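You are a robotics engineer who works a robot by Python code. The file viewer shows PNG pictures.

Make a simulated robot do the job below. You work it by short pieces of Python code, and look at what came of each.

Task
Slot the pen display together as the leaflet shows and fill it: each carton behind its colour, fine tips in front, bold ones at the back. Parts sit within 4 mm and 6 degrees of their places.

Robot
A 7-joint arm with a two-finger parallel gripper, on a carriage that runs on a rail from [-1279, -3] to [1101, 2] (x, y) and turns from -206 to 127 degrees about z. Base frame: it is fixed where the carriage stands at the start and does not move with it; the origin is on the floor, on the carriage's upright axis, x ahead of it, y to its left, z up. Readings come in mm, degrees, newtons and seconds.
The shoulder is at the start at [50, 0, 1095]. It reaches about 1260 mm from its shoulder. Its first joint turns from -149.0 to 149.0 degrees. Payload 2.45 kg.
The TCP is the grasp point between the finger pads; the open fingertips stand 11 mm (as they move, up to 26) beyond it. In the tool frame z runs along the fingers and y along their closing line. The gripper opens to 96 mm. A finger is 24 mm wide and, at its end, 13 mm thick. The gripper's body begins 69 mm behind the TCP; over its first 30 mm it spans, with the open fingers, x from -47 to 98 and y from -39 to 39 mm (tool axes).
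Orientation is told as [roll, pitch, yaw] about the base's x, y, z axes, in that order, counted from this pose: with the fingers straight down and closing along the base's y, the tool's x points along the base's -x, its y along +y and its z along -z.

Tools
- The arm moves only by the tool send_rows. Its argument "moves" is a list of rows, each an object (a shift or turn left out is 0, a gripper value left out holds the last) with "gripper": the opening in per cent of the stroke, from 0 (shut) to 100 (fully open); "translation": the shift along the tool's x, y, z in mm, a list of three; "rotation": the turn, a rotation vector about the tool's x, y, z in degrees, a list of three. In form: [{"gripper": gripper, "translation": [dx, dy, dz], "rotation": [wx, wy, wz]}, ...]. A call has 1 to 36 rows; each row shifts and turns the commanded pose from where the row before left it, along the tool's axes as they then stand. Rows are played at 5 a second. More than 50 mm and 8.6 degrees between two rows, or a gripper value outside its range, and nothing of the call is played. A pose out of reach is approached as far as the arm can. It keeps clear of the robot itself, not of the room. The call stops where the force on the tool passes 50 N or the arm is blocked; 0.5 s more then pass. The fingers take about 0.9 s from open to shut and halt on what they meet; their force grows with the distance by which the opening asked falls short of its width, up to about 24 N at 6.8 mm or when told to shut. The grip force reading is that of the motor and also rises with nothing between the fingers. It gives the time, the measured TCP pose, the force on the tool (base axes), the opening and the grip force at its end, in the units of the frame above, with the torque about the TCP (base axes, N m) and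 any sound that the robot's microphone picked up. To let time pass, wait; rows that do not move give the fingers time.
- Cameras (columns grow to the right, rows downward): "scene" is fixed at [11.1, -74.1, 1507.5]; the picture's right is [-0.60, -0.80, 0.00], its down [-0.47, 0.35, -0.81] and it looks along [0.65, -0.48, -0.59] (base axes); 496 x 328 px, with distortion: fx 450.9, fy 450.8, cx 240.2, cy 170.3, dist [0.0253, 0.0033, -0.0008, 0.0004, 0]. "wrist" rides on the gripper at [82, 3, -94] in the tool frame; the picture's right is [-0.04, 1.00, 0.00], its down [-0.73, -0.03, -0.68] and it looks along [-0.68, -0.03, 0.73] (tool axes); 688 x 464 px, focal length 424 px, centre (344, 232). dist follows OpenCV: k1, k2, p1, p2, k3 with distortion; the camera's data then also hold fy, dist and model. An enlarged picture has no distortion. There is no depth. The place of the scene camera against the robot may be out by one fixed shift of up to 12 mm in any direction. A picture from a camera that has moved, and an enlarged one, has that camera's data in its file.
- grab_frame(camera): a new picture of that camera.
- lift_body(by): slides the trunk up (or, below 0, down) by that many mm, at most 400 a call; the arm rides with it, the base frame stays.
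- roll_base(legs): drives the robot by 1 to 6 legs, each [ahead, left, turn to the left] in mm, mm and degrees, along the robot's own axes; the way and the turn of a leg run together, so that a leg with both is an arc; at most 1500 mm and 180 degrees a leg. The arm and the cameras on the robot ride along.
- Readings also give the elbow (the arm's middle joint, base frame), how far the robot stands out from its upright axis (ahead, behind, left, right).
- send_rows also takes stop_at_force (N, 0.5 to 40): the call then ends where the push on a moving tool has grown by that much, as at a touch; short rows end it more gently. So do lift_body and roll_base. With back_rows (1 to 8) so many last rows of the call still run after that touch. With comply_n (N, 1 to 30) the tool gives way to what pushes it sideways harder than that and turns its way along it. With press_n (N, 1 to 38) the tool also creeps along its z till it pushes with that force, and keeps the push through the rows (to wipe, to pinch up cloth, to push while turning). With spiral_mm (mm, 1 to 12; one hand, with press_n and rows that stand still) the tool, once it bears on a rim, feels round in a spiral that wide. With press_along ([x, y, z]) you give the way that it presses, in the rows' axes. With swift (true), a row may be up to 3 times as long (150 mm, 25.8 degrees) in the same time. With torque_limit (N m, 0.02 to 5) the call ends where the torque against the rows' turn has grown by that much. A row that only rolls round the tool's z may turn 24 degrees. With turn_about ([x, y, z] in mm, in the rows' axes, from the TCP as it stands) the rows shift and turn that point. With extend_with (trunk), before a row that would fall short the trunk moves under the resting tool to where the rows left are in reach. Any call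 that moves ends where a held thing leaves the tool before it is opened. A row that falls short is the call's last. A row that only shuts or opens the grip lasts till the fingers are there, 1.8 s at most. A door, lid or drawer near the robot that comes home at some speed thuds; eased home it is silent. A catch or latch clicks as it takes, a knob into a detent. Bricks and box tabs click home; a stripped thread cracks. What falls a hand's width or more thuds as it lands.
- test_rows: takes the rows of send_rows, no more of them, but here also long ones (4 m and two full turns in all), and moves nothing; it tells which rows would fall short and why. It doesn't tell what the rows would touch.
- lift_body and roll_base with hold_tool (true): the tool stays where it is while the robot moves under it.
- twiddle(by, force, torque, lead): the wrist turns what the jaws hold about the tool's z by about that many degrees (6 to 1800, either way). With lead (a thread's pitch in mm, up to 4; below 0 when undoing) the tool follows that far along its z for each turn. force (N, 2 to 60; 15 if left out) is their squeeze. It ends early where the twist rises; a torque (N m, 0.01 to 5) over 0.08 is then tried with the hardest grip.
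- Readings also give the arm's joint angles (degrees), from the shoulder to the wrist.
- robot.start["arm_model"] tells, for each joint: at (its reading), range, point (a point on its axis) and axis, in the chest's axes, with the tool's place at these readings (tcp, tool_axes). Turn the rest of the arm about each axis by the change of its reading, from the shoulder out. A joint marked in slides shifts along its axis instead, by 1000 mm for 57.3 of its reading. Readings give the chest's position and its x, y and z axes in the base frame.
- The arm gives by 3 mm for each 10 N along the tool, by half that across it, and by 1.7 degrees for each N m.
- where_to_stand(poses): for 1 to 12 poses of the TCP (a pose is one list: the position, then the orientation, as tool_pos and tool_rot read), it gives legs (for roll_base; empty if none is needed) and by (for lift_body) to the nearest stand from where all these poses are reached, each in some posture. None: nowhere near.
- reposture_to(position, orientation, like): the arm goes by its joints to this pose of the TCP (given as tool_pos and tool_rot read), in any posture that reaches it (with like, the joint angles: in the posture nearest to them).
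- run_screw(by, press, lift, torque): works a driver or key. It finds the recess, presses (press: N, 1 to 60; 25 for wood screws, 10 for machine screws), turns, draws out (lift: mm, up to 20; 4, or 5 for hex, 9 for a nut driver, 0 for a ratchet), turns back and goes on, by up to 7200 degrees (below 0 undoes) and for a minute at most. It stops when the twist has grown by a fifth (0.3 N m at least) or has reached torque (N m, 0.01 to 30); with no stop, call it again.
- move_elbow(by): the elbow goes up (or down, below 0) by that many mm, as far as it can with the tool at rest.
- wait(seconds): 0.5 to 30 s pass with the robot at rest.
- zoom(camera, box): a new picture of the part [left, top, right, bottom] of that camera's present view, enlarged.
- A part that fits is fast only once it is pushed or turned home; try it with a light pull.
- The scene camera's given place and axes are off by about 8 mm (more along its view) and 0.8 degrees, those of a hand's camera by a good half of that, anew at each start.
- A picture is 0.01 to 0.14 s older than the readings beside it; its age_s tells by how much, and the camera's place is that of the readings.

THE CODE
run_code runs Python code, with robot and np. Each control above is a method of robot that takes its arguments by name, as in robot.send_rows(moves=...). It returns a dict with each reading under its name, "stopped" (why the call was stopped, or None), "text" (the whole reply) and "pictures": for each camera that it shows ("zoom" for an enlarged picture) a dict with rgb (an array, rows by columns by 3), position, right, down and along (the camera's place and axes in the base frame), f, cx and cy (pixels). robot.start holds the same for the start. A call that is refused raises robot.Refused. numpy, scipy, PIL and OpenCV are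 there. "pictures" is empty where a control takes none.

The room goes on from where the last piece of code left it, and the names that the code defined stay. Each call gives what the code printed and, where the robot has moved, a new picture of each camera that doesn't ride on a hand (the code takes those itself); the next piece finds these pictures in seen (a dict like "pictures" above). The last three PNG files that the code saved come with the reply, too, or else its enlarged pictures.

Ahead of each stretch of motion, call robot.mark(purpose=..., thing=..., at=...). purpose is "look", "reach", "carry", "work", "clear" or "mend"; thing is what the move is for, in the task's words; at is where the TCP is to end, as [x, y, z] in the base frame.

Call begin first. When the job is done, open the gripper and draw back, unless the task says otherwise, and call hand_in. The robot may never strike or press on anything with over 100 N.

Request:
begin()

```text
The code runs in /workdir/runs/start0.
clock: 0.0
tool_pos: [752.8, -107.2, 1091.6]
tool_rot: [0.0, 0.0, 0.0]
force: [0.2, -0.3, 0.6]
wrist_torque: [0.03, -0.03, 0.0]
finger_gap: 95.9
finger_force: 0.1
joint angles: [8.7, 106.6, 6.7, 9.5, 0.0, -106.6, -8.7]
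elbow: [660.4, -90.9, 1277.9]
trunk travel left (down, up): [-600.0, 110.0]
robot x, y, heading: [0.0, -0.5, 0.1]
stands out: [1312.0, 1489.0, 244.0, 218.0]
chest position: [0.1, -0.4, 1095.0]
chest axes: [[1.0, 0.0, 0.0], [0.0, 1.0, 0.0], [0.0, 0.0, 1.0]]
at 0 s; pictures: scene
```

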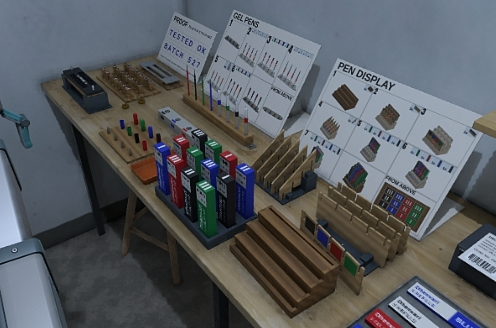

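```python
print(robot.start.keys())
print(robot.start['text'] if 'text' in robot.start else '')
print(robot.start['arm_model'])
for k,v in robot.start['pictures'].items():
    print(k,{a:b for a,b in v.items() if a!='rgb'})
r=robot.zoom(camera='scene',box=[295,50,495,245])
print({a:b for a,b in r['pictures']['zoom'].items() if a!='rgb'}, r['pictures']['zoom']['rgb'].shape)
r=robot.zoom(camera='scene',box=[220,170,420,320])
r=robot.zoom(camera='scene',box=[140,110,330,255])
```

```text
dict_keys(['stopped', 'text', 'clock', 'tool_pos', 'tool_rot', 'force', 'wrist_torque', 'finger_gap', 'finger_force', 'joint angles', 'elbow', 'trunk travel left (down, up)', 'robot x, y, heading', 'stands out', 'chest position', 'chest axes', 'pictures', 'arm_model'])
clock: 0.0
tool_pos: [752.8, -107.2, 1091.6]
tool_rot: [0.0, 0.0, 0.0]
force: [0.2, -0.3, 0.6]
wrist_torque: [0.03, -0.03, 0.0]
finger_gap: 95.9
finger_force: 0.1
joint angles: [8.7, 106.6, 6.7, 9.5, 0.0, -106.6, -8.7]
elbow: [660.4, -90.9, 1277.9]
trunk travel left (down, up): [-600.0, 110.0]
robot x, y, heading: [0.0, -0.5, 0.1]
stands out: [1312.0, 1489.0, 244.0, 218.0]
chest position: [0.1, -0.4, 1095.0]
chest axes: [[1.0, 0.0, 0.0], [0.0, 1.0, 0.0], [0.0, 0.0, 1.0]]
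{'at': [8.73, 106.62, 6.7, 9.49, 0.0, -106.62, -8.73], 'range': [[-147.0, 147.0], [38.0, 138.0], [0.0, 17.0], [0.0, 17.0], [-164.0, 164.0], [-115.0, 115.0], [-172.0, 172.0]], 'point': [[50.0, 0.0, -130.0], [50.0, 0.0, 0.0], [482.7, -66.5, 130.7], [658.6, -93.5, 183.8], [658.6, -93.5, 183.8], [753.3, -108.0, 212.3], [753.3, -108.0, 147.3]], 'axis': [[0.0, 0.0, -1.0], [-0.1518, -0.9884, 0.0], [0.9471, -0.1455, 0.286], [0.9471, -0.1455, 0.286], [0.9471, -0.1455, 0.286], [-0.1518, -0.9884, 0.0001], [-0.0001, -0.0001, -1.0]], 'slides': [False, False, True, True, False, False, False], 'tcp': [753.3, -108.0, -4.3], 'tool_axes': [[-1.0, 0.0, 0.0001], [0.0, 1.0, -0.0001], [-0.0001, -0.0001, -1.0]]}
scene {'position': array([  11.1,  -74.1, 1507.5]), 'right': array([-0.5992, -0.8006,  0.    ]), 'down': array([-0.4702,  0.3519, -0.8093]), 'along': array([ 0.6479, -0.4849, -0.5874]), 'f': 450.9, 'cx': 240.2, 'cy': 170.3, 'fy': 450.8, 'dist': array([ 0.0253,  0.0033, -0.0008,  0.0004,  0.    ]), 'model': 'radial', 'age_s': 0.1}
wrist {'position': array([ 670.4, -105.8, 1183.4]), 'right': array([ 3.870e-02,  9.993e-01, -5.000e-04]), 'down': array([ 0.7326, -0.0281,  0.68  ]), 'along': array([ 0.6795, -0.0267, -0.7332]), 'f': 424.1, 'cx': 344.0, 'cy': 232.0, 'age_s': 0.031}
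{'position': array([  11.1,  -74.1, 1507.5]), 'right': array([-0.5992, -0.8006,  0.    ]), 'down': array([-0.4702,  0.3519, -0.8093]), 'along': array([ 0.6479, -0.4849, -0.5874]), 'f': 751.4, 'cx': 60.9, 'cy': 199.8, 'age_s': 0.1} (324, 496, 3)
at 0 s; pictures: 002_zoom.png, 003_zoom.png, 004_zoom.png
```

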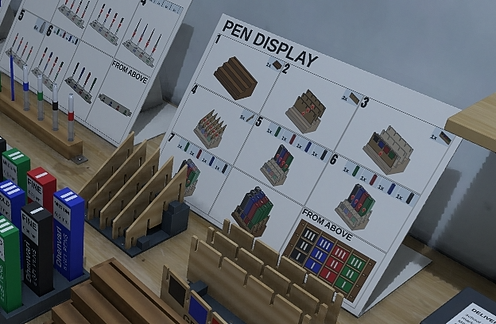

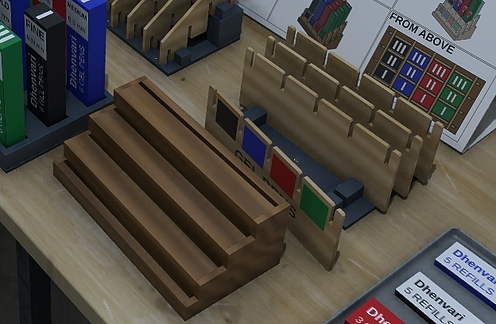

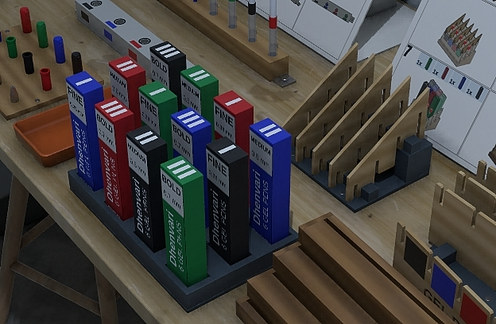

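```python
from PIL import Image
import cv2
def Z(box,cam='scene'):
    return robot.zoom(camera=cam,box=box)['pictures']['zoom']
def save(p,name,s=1):
    im=p['rgb'] if isinstance(p,dict) else p
    im=Image.fromarray(np.asarray(im).astype(np.uint8))
    if s!=1: im=im.resize((int(im.width*s),int(im.height*s)),Image.LANCZOS)
    im.save(name)
a=Z([320,70,402,124]); save(a,'a.png',2)
b=Z([365,90,447,144]); save(b,'b.png',2)
c=Z([405,105,487,159]); save(c,'c.png',2)
```

```text
at 0 s; pictures: a.png, b.png, c.png
```

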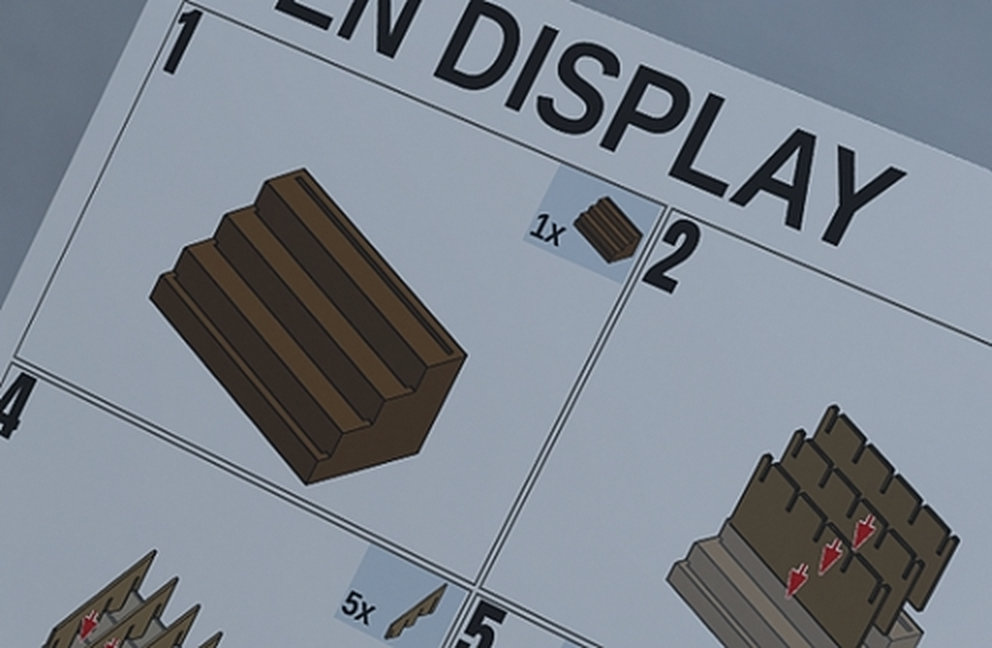

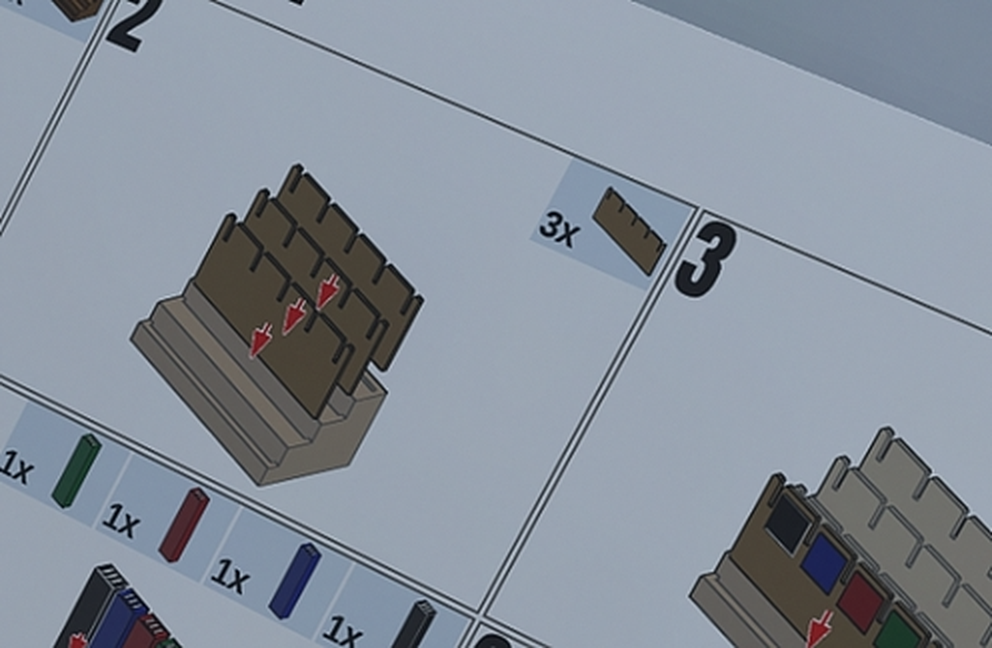

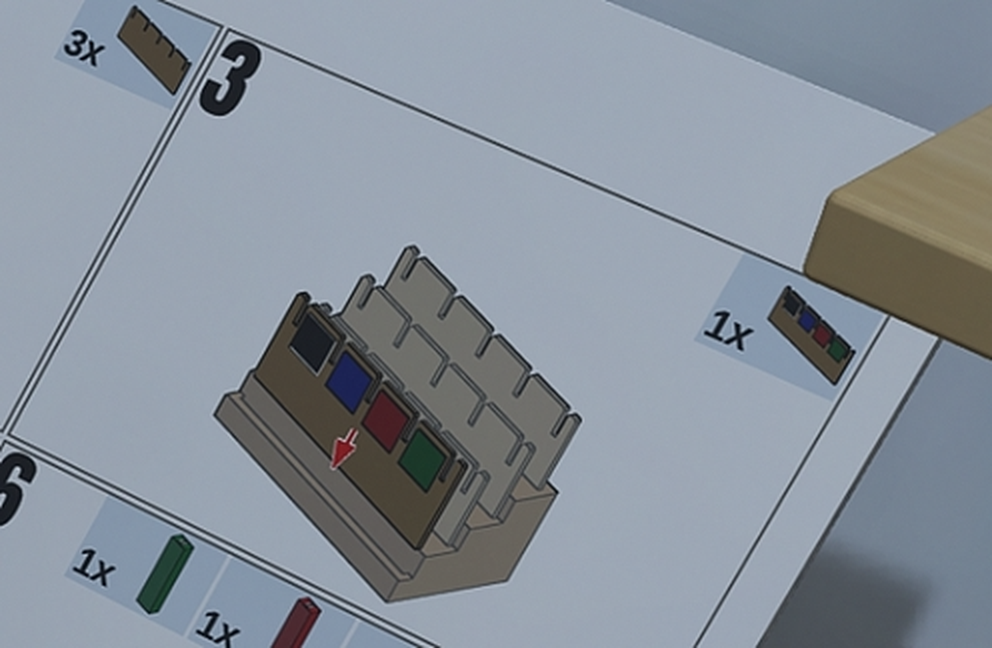

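```python
a=Z([300,100,382,154]); save(a,'a.png',2)
b=Z([340,120,422,174]); save(b,'b.png',2)
c=Z([385,143,467,197]); save(c,'c.png',2)
```

```text
at 0 s; pictures: a.png, b.png, c.png
```

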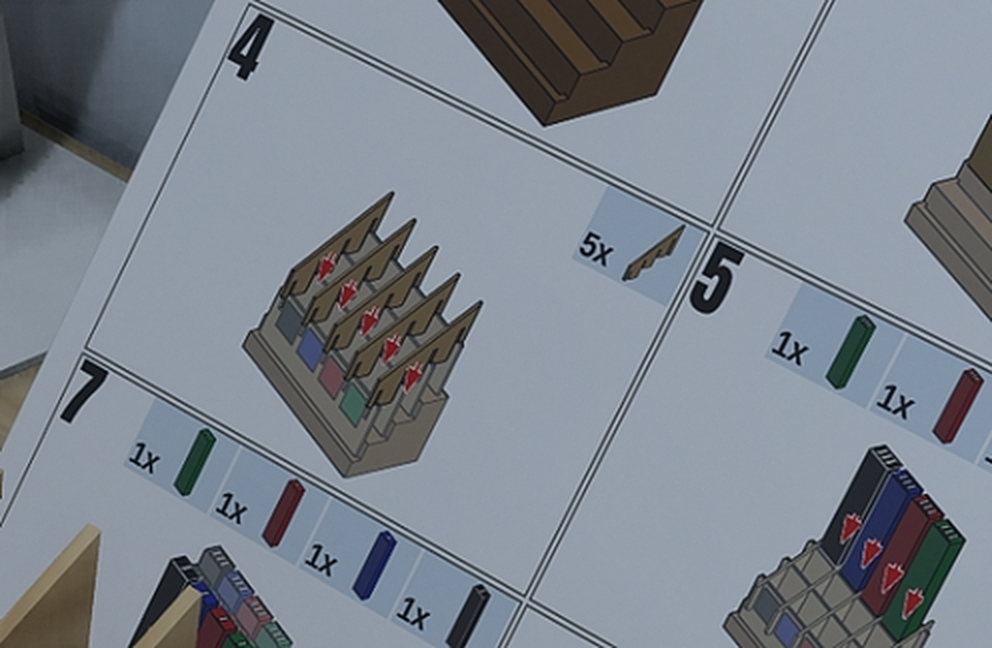

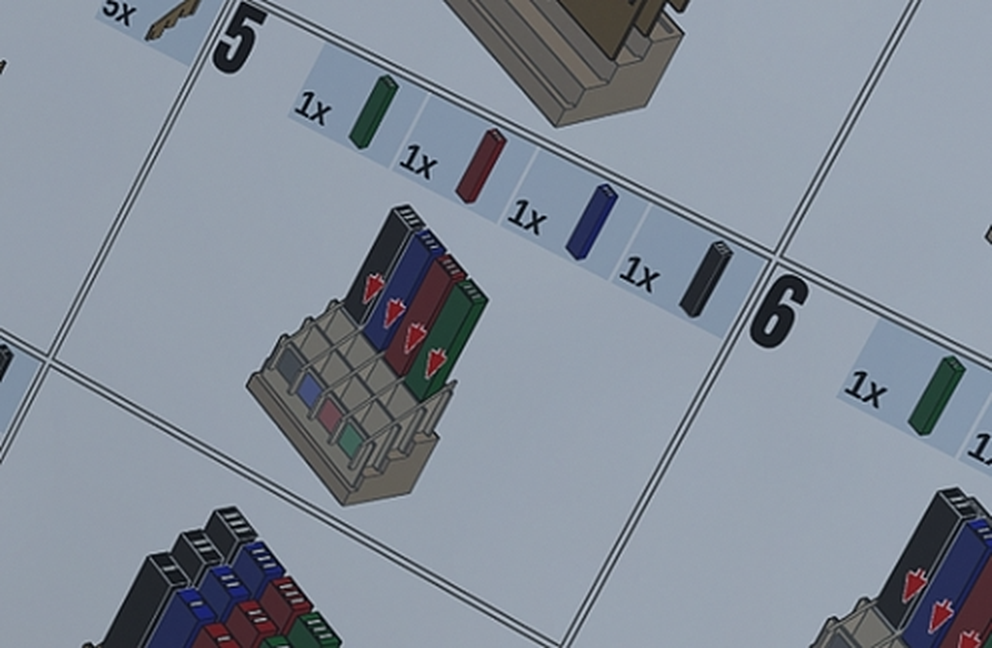

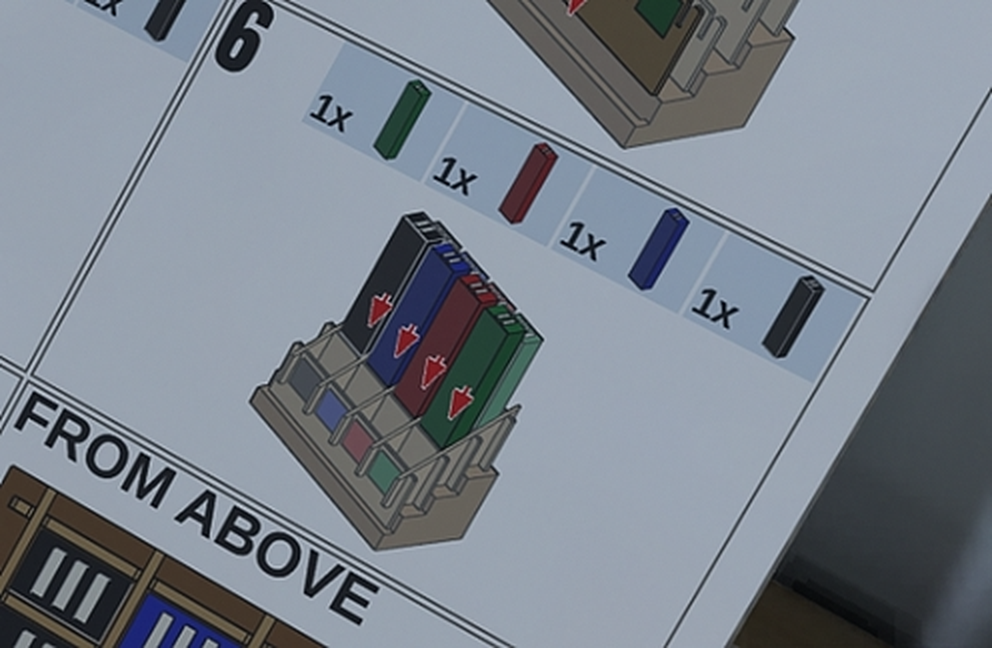

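```python
a=Z([275,128,357,182]); save(a,'a.png',2)
b=Z([320,150,402,204]); save(b,'b.png',2)
c=Z([360,177,442,231]); save(c,'c.png',2)
```

```text
at 0 s; pictures: a.png, b.png, c.png
```

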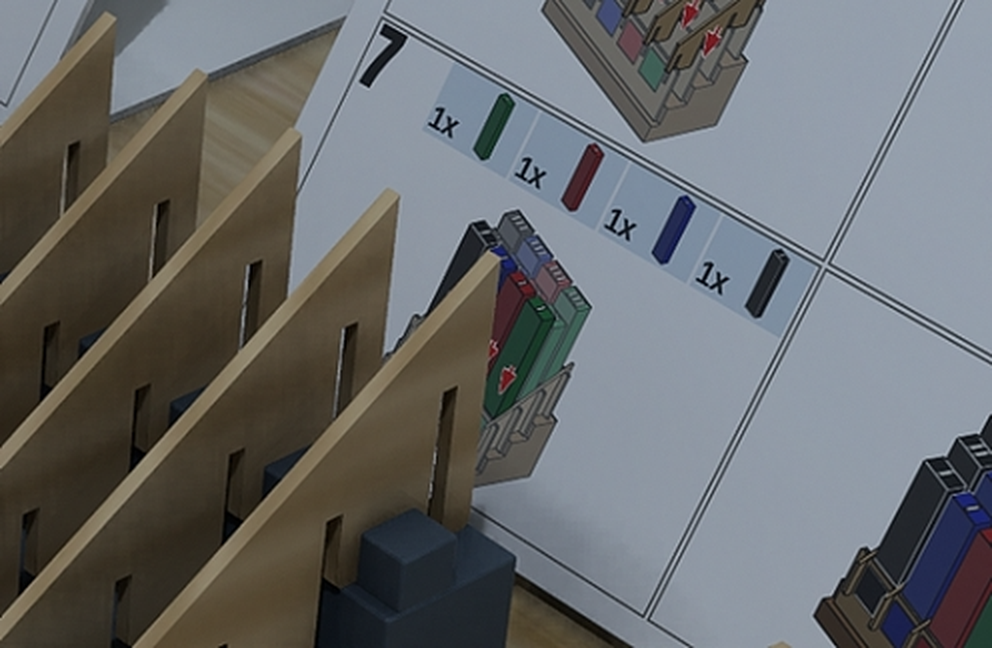

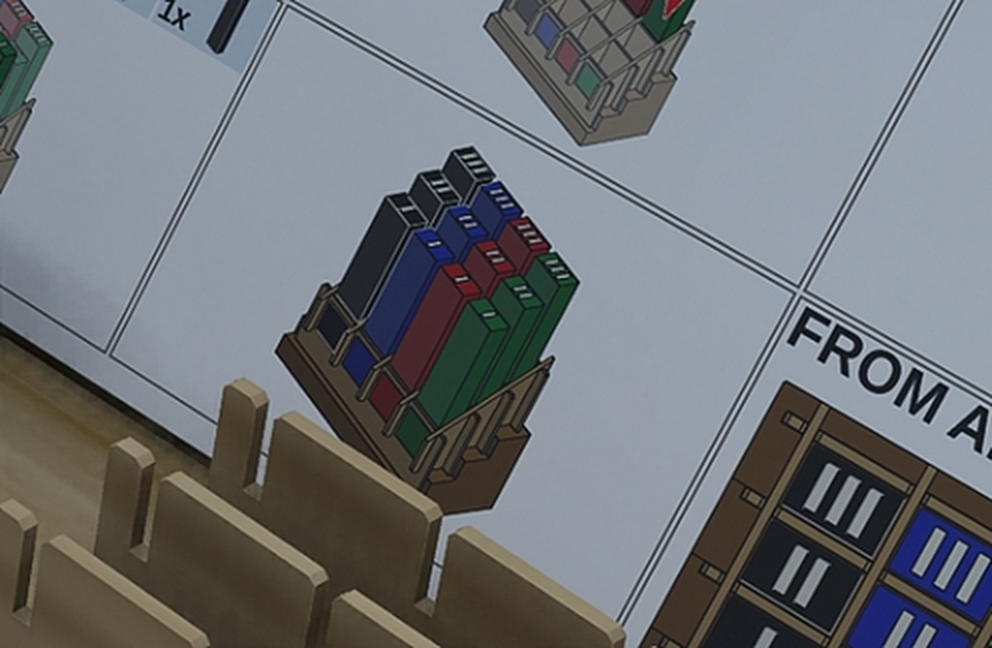

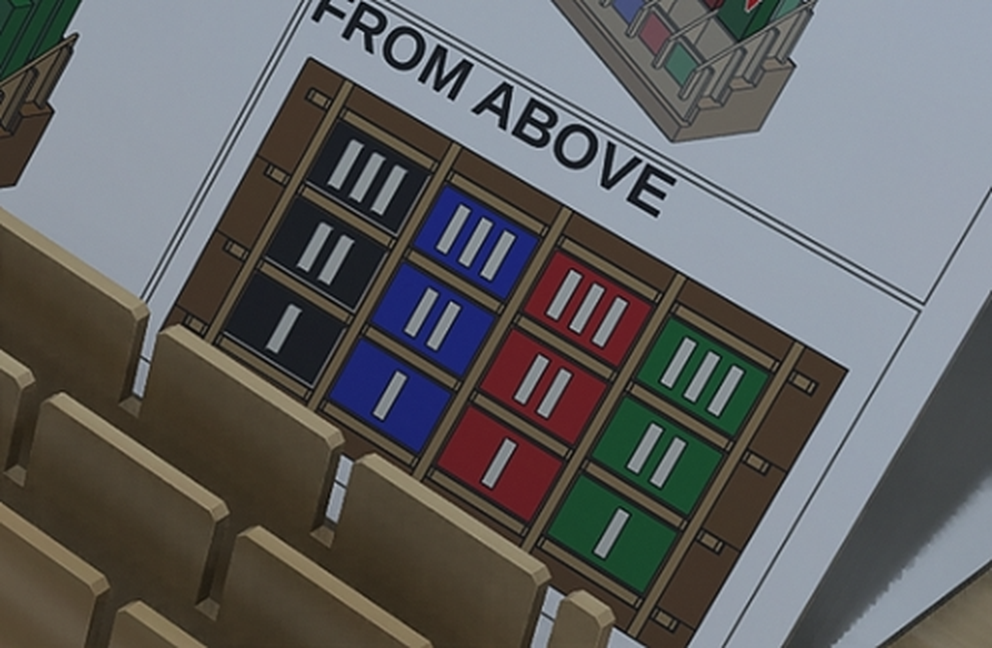

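```python
def ray(p,u,v):
    d=np.array(p['along'])+np.array(p['right'])*(u-p['cx'])/p['f']+np.array(p['down'])*(v-p['cy'])/p.get('fy',p['f'])
    return d/np.linalg.norm(d)
def proj(p,X):
    X=np.asarray(X,float)-np.array(p['position'])
    z=X@np.array(p['along'])
    return np.stack([p['cx']+p['f']*(X@np.array(p['right']))/z, p['cy']+p.get('fy',p['f'])*(X@np.array(p['down']))/z],-1)
def onz(p,u,v,z):
    d=ray(p,u,v); o=np.array(p['position']); return o+d*(z-o[2])/d[2]
def mosaic(box,cam='scene',F=None,k=6,W=None,H=None):
    # stitches enlarged pictures to one pinhole picture at k times
    if cam=='scene': W,H=496,328
    else: W,H=688,464
    tw,th=W/6.,H/6.
    l,t,r,b=box
    tiles=[]
    nx=max(1,int(np.ceil((r-l)/(tw-6)))); ny=max(1,int(np.ceil((b-t)/(th-6))))
    for y in (np.linspace(t,b-th,ny) if ny>1 else [(t+b-th)/2]):
        for x in (np.linspace(l,r-tw,nx) if nx>1 else [(l+r-tw)/2]):
            x=min(max(x,0),W-tw); y=min(max(y,0),H-th)
            tiles.append(Z([float(x),float(y),float(x+tw),float(y+th)],cam))
    base=robot.grab_frame(camera=cam)['pictures'][cam]
    out={kk:base[kk] for kk in ('position','right','down','along')}
    out['f']=base['f']*k; out['cx']=(base['cx']-l)*k; out['cy']=(base['cy']-t)*k
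    w,h=int((r-l)*k),int((b-t)*k)
    acc=np.zeros((h,w,3)); wt=np.zeros((h,w))
    for tl in tiles:
        s=out['f']/tl['f']
        M=np.array([[s,0,out['cx']-s*tl['cx']],[0,s,out['cy']-s*tl['cy']]])
        im=tl['rgb'].astype(np.float32); hh,ww=im.shape[:2]
        m=np.minimum.outer(np.minimum(np.arange(hh)+.1,hh-np.arange(hh)-.9),np.minimum(np.arange(ww)+.1,ww-np.arange(ww)-.9)).clip(0,20).astype(np.float32)**2
        wi=cv2.warpAffine(im,M,(w,h),flags=cv2.INTER_CUBIC,borderMode=cv2.BORDER_REPLICATE); wm=cv2.warpAffine(m,M,(w,h))
        acc+=wi*wm[...,None]; wt+=wm
    out['rgb']=(acc/np.maximum(wt,1e-6)[...,None]).clip(0,255).astype(np.uint8)
    return out
def gam(im,g=0.7):
    im=im['rgb'] if isinstance(im,dict) else im
    return (255*(im/255.)**g).astype(np.uint8)
S_base=mosaic([220,195,350,325],k=8); save(gam(S_base),'a.png')
S_rack=mosaic([290,175,420,305],k=8); save(gam(S_rack),'b.png')
S_div=mosaic([240,120,330,215],k=10); save(gam(S_div),'c.png')
```

```text
at 0 s; pictures: a.png, b.png, c.png
```

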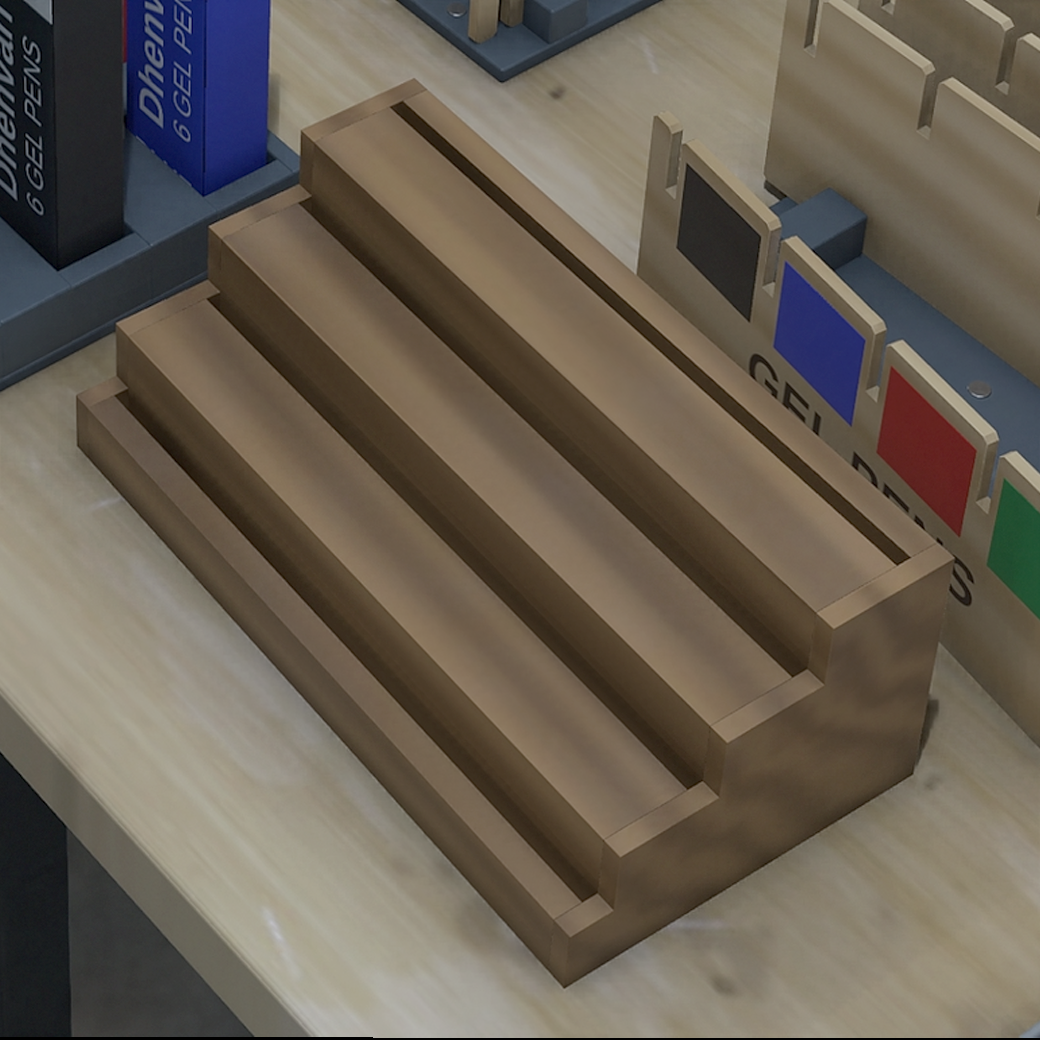

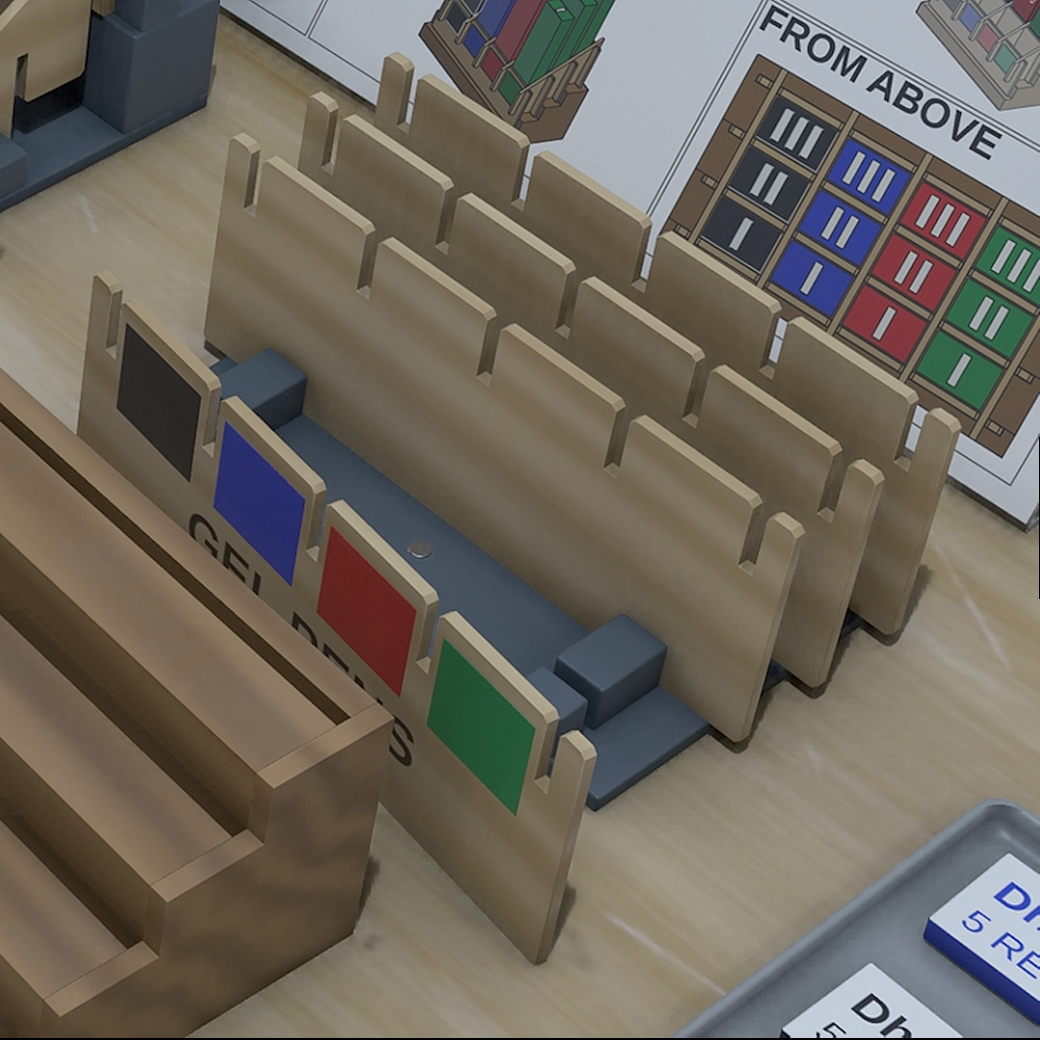

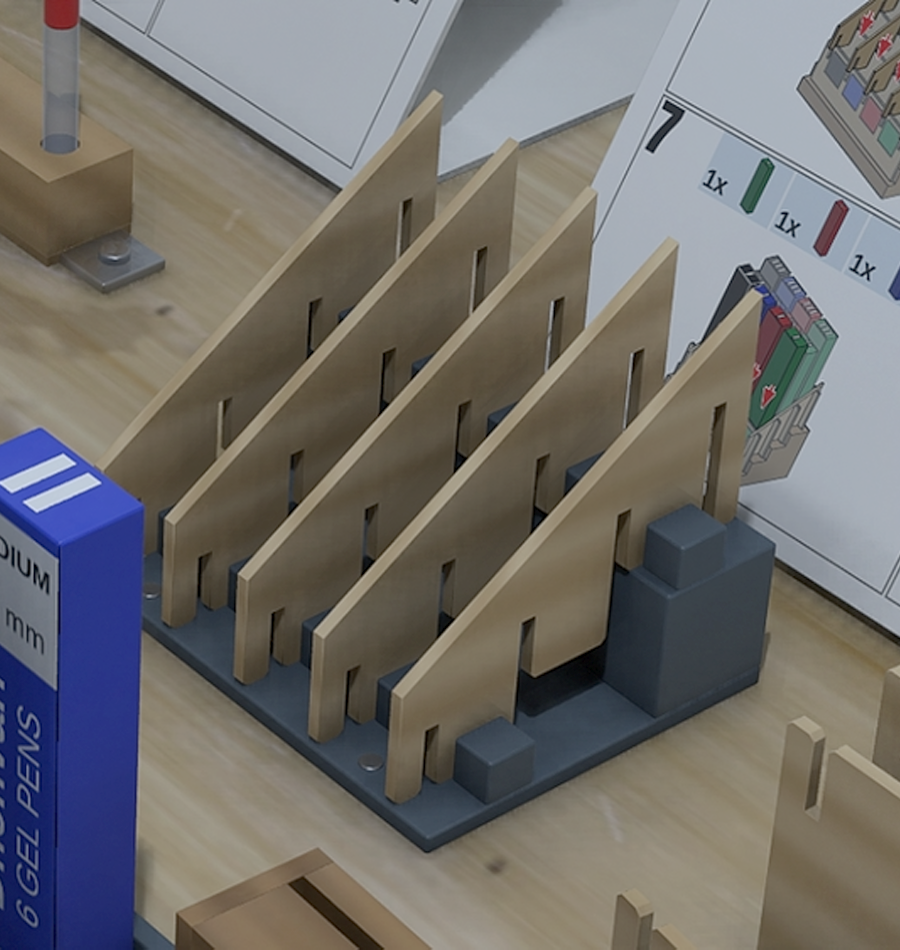

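```python
S_cart=mosaic([145,120,265,255],k=8); save(gam(S_cart),'a.png')
W0=robot.grab_frame(camera='wrist')['pictures']['wrist']; save(W0,'b.png',1.5)
S0=robot.grab_frame(camera='scene')['pictures']['scene']; save(gam(S0),'c.png',2.5)
```

```text
at 0 s; pictures: a.png, b.png, c.png
```

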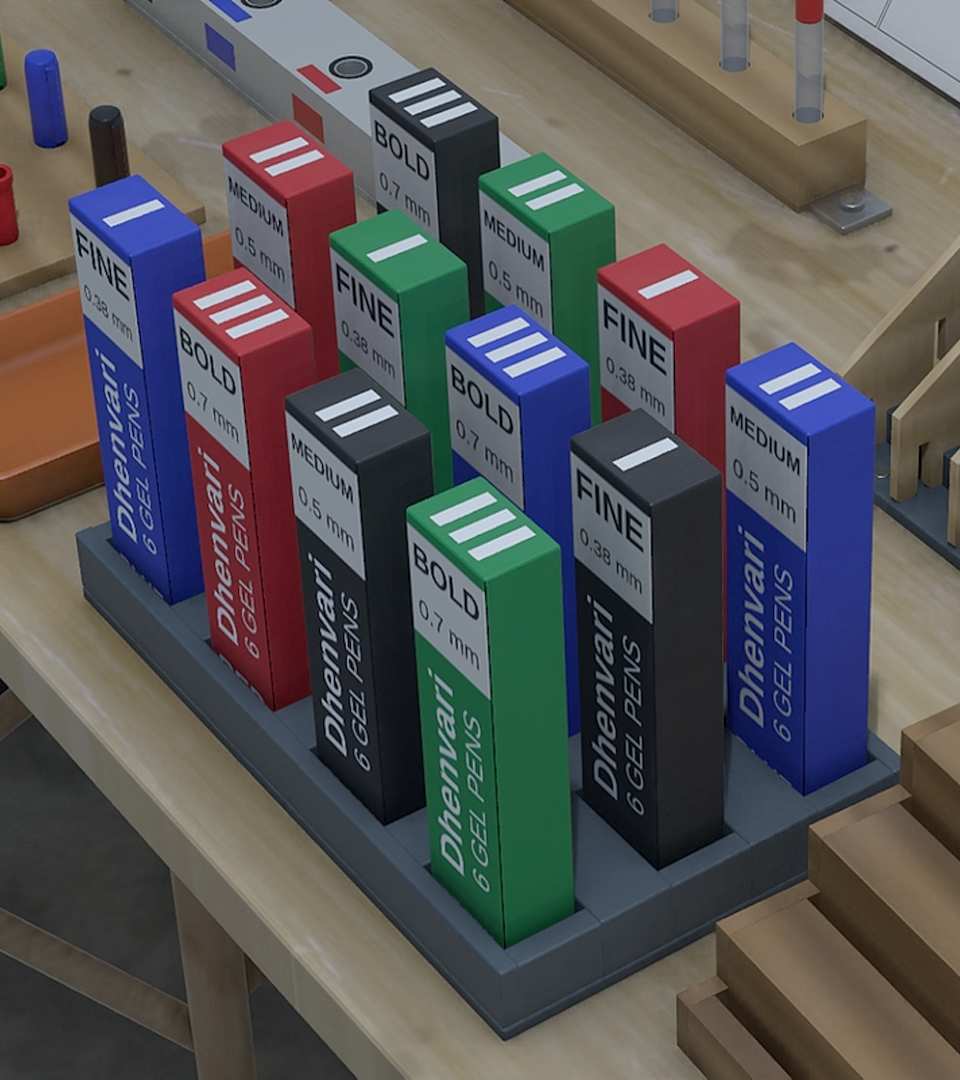

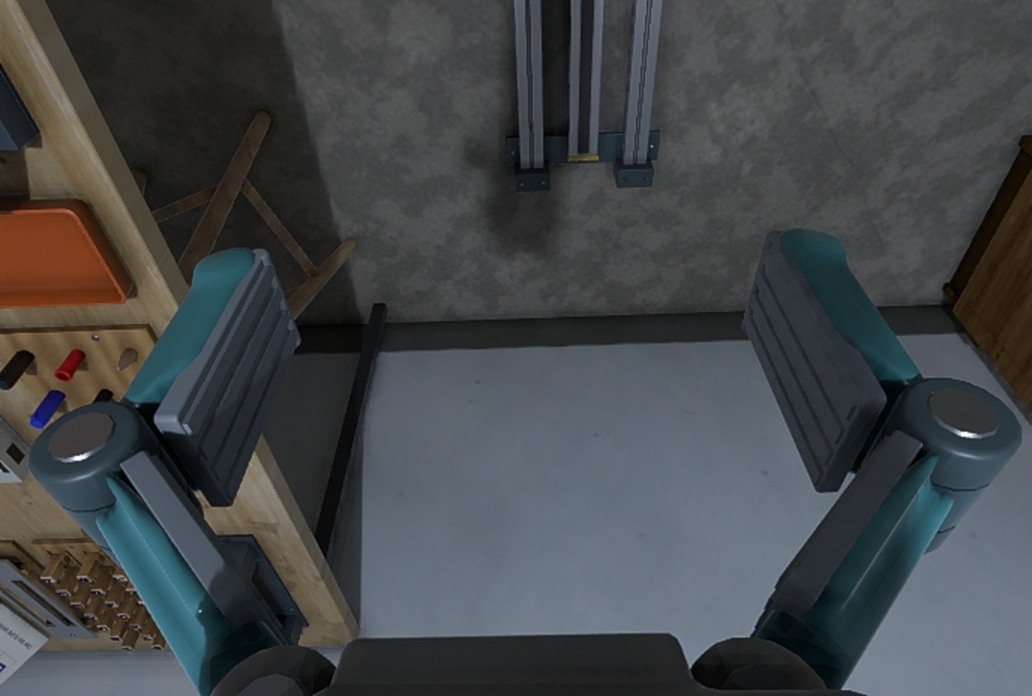

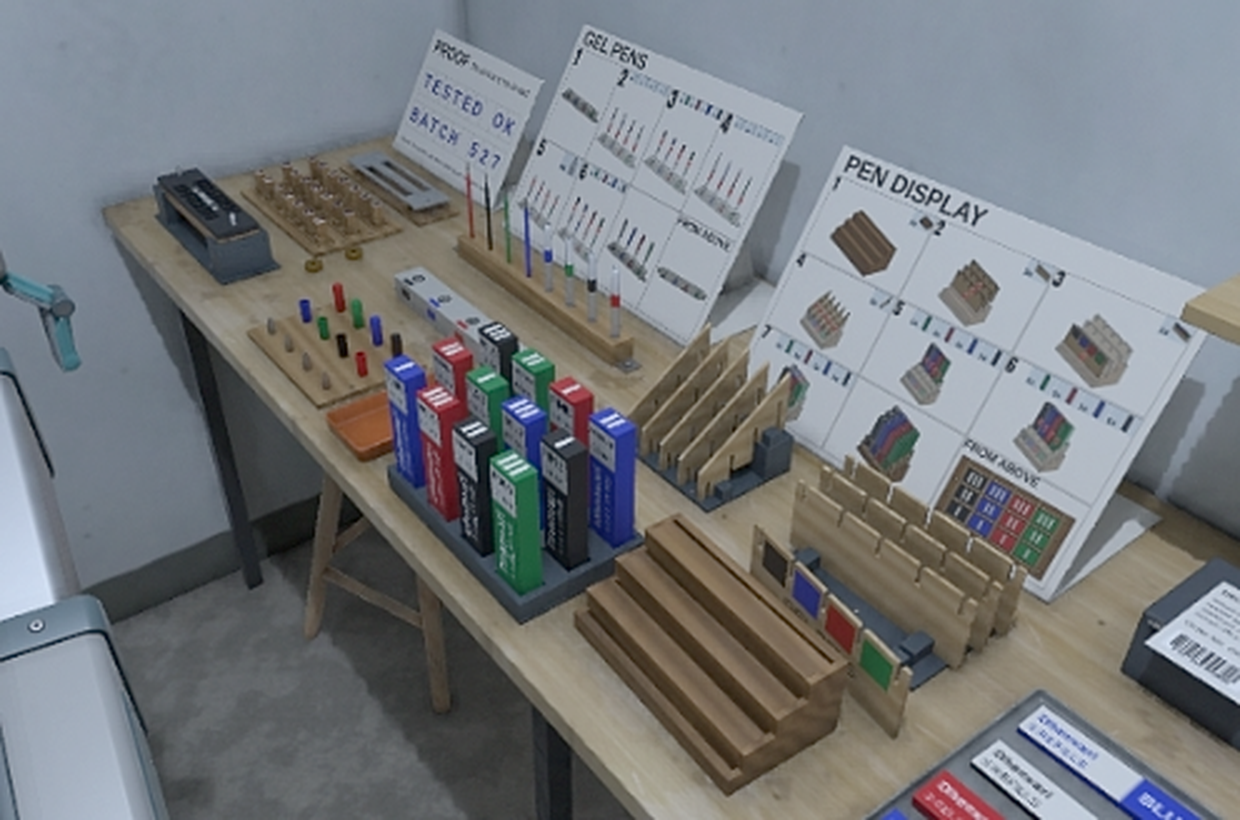

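```python
W_l=mosaic([0,30,160,320],cam='wrist',k=4); save(gam(W_l),'a.png')
S_l=mosaic([90,100,190,195],k=10); save(gam(S_l),'b.png')
```

```text
at 0 s; pictures: a.png, b.png
```

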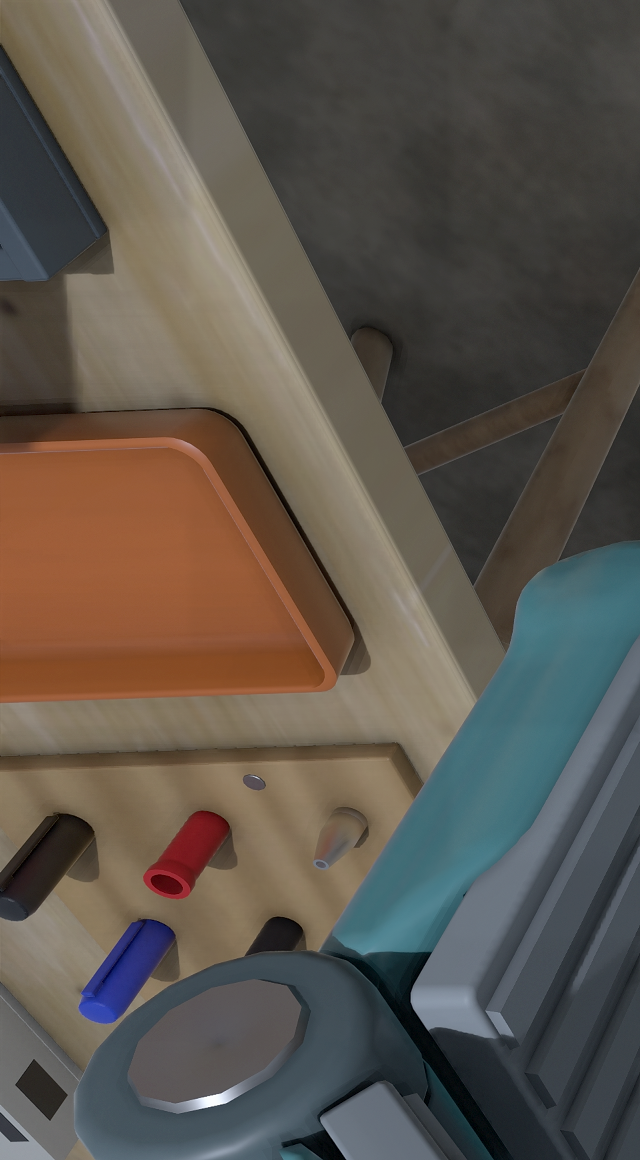

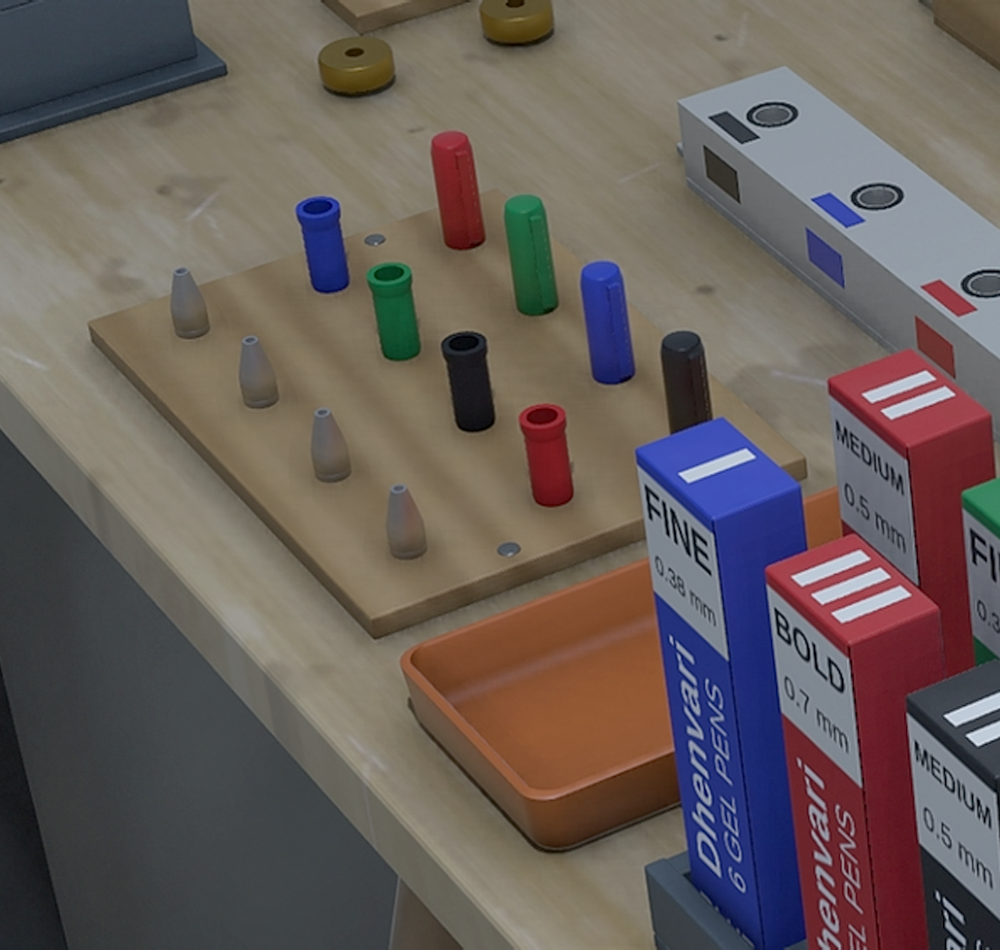

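```python
np.set_printoptions(precision=1,suppress=True,linewidth=150)
def tri(obs):
    A=np.zeros((3,3));b=np.zeros(3)
    for p,u,v in obs:
        d=ray(p,u,v);M=np.eye(3)-np.outer(d,d);A+=M;b+=M@np.array(p['position'])
    X=np.linalg.solve(A,b)
    e=[np.linalg.norm(np.cross(X-np.array(p['position']),ray(p,u,v))) for p,u,v in obs]
    return X,np.array(e)
for n,w,s in [('screw',(254,781),(509,549)),('cone',(321,863),(399,488)),('red',(168,883),(543,414)),('board corner bottom',(400,743),(376,638))]:
    print(n,*tri([(W_l,*w),(S_l,*s)]))
print('tray corner',*tri([(W_l,107,233),(S_cart,84,597)]))
```

```text
screw [1014.4 -475.2  794.1] [7.7 7.7]
cone [1032.8 -453.6  813.1] [7.9 7.9]
red [1035.1 -500.4  818.3] [7.9 7.9]
board corner bottom [1006.2 -428.9  787.4] [8.2 8.2]
tray corner [ 837.7 -425.   791.8] [6.8 6.8]
at 0 s; pictures: none, as the robot has not moved
```

```python
zt=790
def height(p,B,u,v):
    d=ray(p,u,v);o=np.array(p['position'])
    t=((B[:2]-o[:2])@d[:2])/(d[:2]@d[:2]); X=o+t*d
    return X
A=onz(S_base,78,445,zt);B=onz(S_base,566,987,zt);C=onz(S_base,913,772,zt)
print('base',A,B,C,np.linalg.norm(A-B),np.linalg.norm(B-C))
print(height(S_base,A,77,396),height(S_base,B,568,935),height(S_base,C,953,560))
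# side face points
def onplane(p,u,v,P0,n):
    d=ray(p,u,v);o=np.array(p['position']);return o+d*((P0-o)@n)/(d@n)
e1=(A-B)/np.linalg.norm(A-B); e2=(C-B)/np.linalg.norm(C-B); n=np.cross(e2,[0,0,1])
print(np.degrees(np.arctan2(e1[1],e1[0])),np.degrees(np.arctan2(e2[1],e2[0])))
for q in [(568,935),(612,908),(620,857),(718,794),(725,742),(824,683),(833,628),(953,560)]:
    X=onplane(S_base,*q,B,n); print(q,(X-B)@e2,X[2]-zt)
print('front panel',onz(S_rack,540,963,zt+6),height(S_rack,onz(S_rack,540,963,zt+6),585,755))
for b,t in [((745,742),(795,538)),((818,688),(875,484)),((892,636),(952,432)),((204,342),(229,143))]:
    P=onz(S_rack,*b,zt+6);print('wall',P,height(S_rack,P,*t))
for b,t in [((400,803),(400,700)),((322,742),(323,640)),((246,684),(246,582)),((172,628),(173,522))]:
    P=onz(S_div,*b,zt+6);print('div',P,height(S_div,P,*t))
P=onz(S_cart,505,1038,zt);print('tray',P,height(S_cart,P,502,968),onz(S_cart,84,597,zt))
P=onz(S_cart,505,945,zt+20);print('carton',P,height(S_cart,P,484,590))
print('shelf',ray(S0,474,122),ray(S0,473,128))
```

```text
base [ 578. -470.  790.] [ 369.6 -460.2  790. ] [ 364.7 -570.7  790. ] 208.617841937515 110.59095565631938
[ 578.  -470.   808.7] [ 370.2 -459.6  809.2] [ 364.7 -570.7  866.4]
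-2.6943714548684614 -92.54671139275973
(568, 935) -1.1277736500732642 20.255029588141497
(612, 908) 12.001800604905446 20.295317833300146
(620, 857) 12.659211567834214 38.32170757960762
(718, 794) 42.093537763326665 39.8229491251534
(725, 742) 42.00362045430815 58.26312667687182
(824, 683) 72.51588290134657 58.296259093557865
(833, 628) 72.5473142145822 77.248335204814
(953, 560) 110.65749434372105 76.32811888250762
front panel [ 328. -596.  796.] [ 328.7 -595.6  869.9]
wall [ 343.7 -692.6  796. ] [ 344.8 -692.   869.2]
wall [ 344.2 -722.9  796. ] [ 344.5 -722.8  869.9]
wall [ 344.2 -753.9  796. ] [ 344.4 -753.7  870.2]
wall [ 538.3 -689.3  796. ] [ 538.5 -689.1  870.8]
div [ 636.6 -664.6  796. ] [ 637.7 -663.3  828.2]
div [ 666.3 -664.6  796. ] [ 667.1 -663.7  828.2]
div [ 695.9 -664.2  796. ] [ 696.5 -663.4  828.4]
div [ 725.4 -663.7  796. ] [ 725.8 -663.3  830. ]
tray [ 608.4 -433.8  790. ] [ 608.2 -434.   816.6] [ 846.9 -432.8  790. ]
carton [ 620.7 -443.   810. ] [ 620.8 -442.9  934.3]
shelf [ 0.3 -0.8 -0.4] [ 0.3 -0.8 -0.5]
at 0 s; pictures: none, as the robot has not moved
```

```python
P=onz(S_div,400,803,zt+6)
for n,q in [('front bottom',(398,803)),('front top',(401,700)),('s1 top',(426,730)),('s1 top b',(439,724)),('s1 bot',(421,790)),('s1b bot',(436,783)),('s2 top',(522,622)),('s2 top b',(536,616)),('s2 bot a',(514,724)),('s2 bot b',(533,679)),('s3 top',(617,515)),('s3 top b',(631,509)),('s3 bot a',(605,643)),('s4 top',(713,407)),('s4 top b',(727,402)),('apex',(761,295)),('back low',(738,520))]:
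    X=onplane(S_div,*q,P,np.array([1.,0,0])); print(n,X-P)
P=onz(S_rack,745,742,zt+6)
for n,q in [('bot',(745,742)),('top corner',(795,538)),('slot1 bot',(738,563)),('s2',(603,466)),('s3',(477,376)),('s4',(357,291)),('s5',(243,208)),('top mid',(500,327)),('far bot',(204,342))]:
    X=onplane(S_rack,*q,P,np.array([0.017,-1.,0])); print(n,X-P)
print('leaflet bottom',onz(S0,419,240,zt), onz(S_div,776,560,zt))
a=mosaic([416,70,496,190],k=6); save(gam(a),'a.png')
print(ray(a,345,305)*1000,ray(a,330,350)*1000)
```

```text
front bottom [0.  0.7 0.3]
front top [ 0.   2.  33.3]
s1 top [ 0.  -7.  19.6]
s1 top b [  0.  -11.3  19.5]
s1 bot [ 0.  -6.8  0.8]
s1b bot [  0.  -11.7   0.6]
s2 top [  0.  -36.7  39.2]
s2 top b [  0.  -41.4  38.9]
s2 bot a [  0.  -37.    7.1]
s2 bot b [  0.  -42.3  18.9]
s3 top [  0.  -66.3  58.7]
s3 top b [  0.  -71.   58.5]
s3 bot a [  0.  -66.5  18.9]
s4 top [  0.  -96.3  78.5]
s4 top b [   0.  -101.2   78. ]
apex [   0.  -108.9  106.5]
back low [   0.  -110.2   38. ]
bot [ 0.  0. -0.]
top corner [ 1.4  0.  72.6]
slot1 bot [14.4  0.2 53.5]
s2 [57.7  1.  54.3]
s3 [100.5   1.7  54.8]
s4 [143.5   2.4  55.2]
s5 [186.9   3.2  56.2]
top mid [96.4  1.6 75.2]
far bot [194.5   3.3   0.1]
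leaflet bottom [ 351.  -827.3  790. ] [ 658.3 -815.9  790. ]
[ 344.3 -829.  -440.8] [ 341.5 -822.8 -454.3]
at 0 s; pictures: a.png
```

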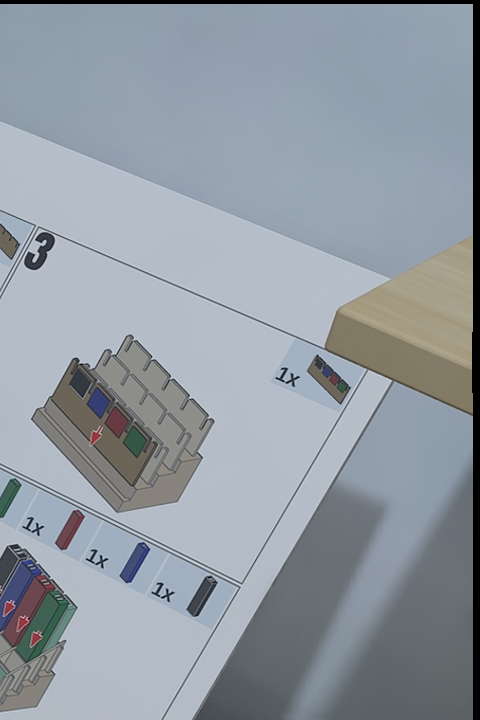

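```python
np.set_printoptions(precision=4,suppress=True,linewidth=150)
r=robot.grab_frame(camera='wrist')
print(r.keys()); print(r['text'])
print({a:b for a,b in r['pictures']['wrist'].items() if a!='rgb'})
print(robot.start['tool_pos'],robot.start['tool_rot'])
print({a:b for a,b in W_l.items() if a!='rgb'})
z=Z([100,100,214.67,177.33],'wrist'); print({a:b for a,b in z.items() if a!='rgb'}, z['rgb'].shape)
z=Z([100,100,182.67,154.67],'scene'); print({a:b for a,b in z.items() if a!='rgb'}, z['rgb'].shape)
import time
Wf=mosaic([0,130,688,464],cam='wrist',k=2); save(gam(Wf),'a.png')
```

```text
dict_keys(['stopped', 'text', 'taken', 'pictures'])
taken
{'position': array([ 670.4, -105.8, 1183.4]), 'right': array([ 0.0387,  0.9993, -0.0005]), 'down': array([ 0.7326, -0.0281,  0.68  ]), 'along': array([ 0.6795, -0.0267, -0.7332]), 'f': 424.1, 'cx': 344.0, 'cy': 232.0, 'age_s': 0.031}
[752.8, -107.2, 1091.6] [0.0, 0.0, 0.0]
{'position': array([ 670.4, -105.8, 1183.4]), 'right': array([ 0.0387,  0.9993, -0.0005]), 'down': array([ 0.7326, -0.0281,  0.68  ]), 'along': array([ 0.6795, -0.0267, -0.7332]), 'f': 1696.4, 'cx': 1376.0, 'cy': 808.0}
{'position': array([ 670.4, -105.8, 1183.4]), 'right': array([ 0.0387,  0.9993, -0.0005]), 'down': array([ 0.7326, -0.0281,  0.68  ]), 'along': array([ 0.6795, -0.0267, -0.7332]), 'f': 2543.8, 'cx': 1463.6, 'cy': 791.9, 'age_s': 0.031} (464, 688, 3)
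{'position': array([  11.1,  -74.1, 1507.5]), 'right': array([-0.5992, -0.8006,  0.    ]), 'down': array([-0.4702,  0.3519, -0.8093]), 'along': array([ 0.6479, -0.4849, -0.5874]), 'f': 2676.6, 'cx': 833.4, 'cy': 416.6, 'age_s': 0.1} (324, 496, 3)
at 0 s; pictures: a.png
```

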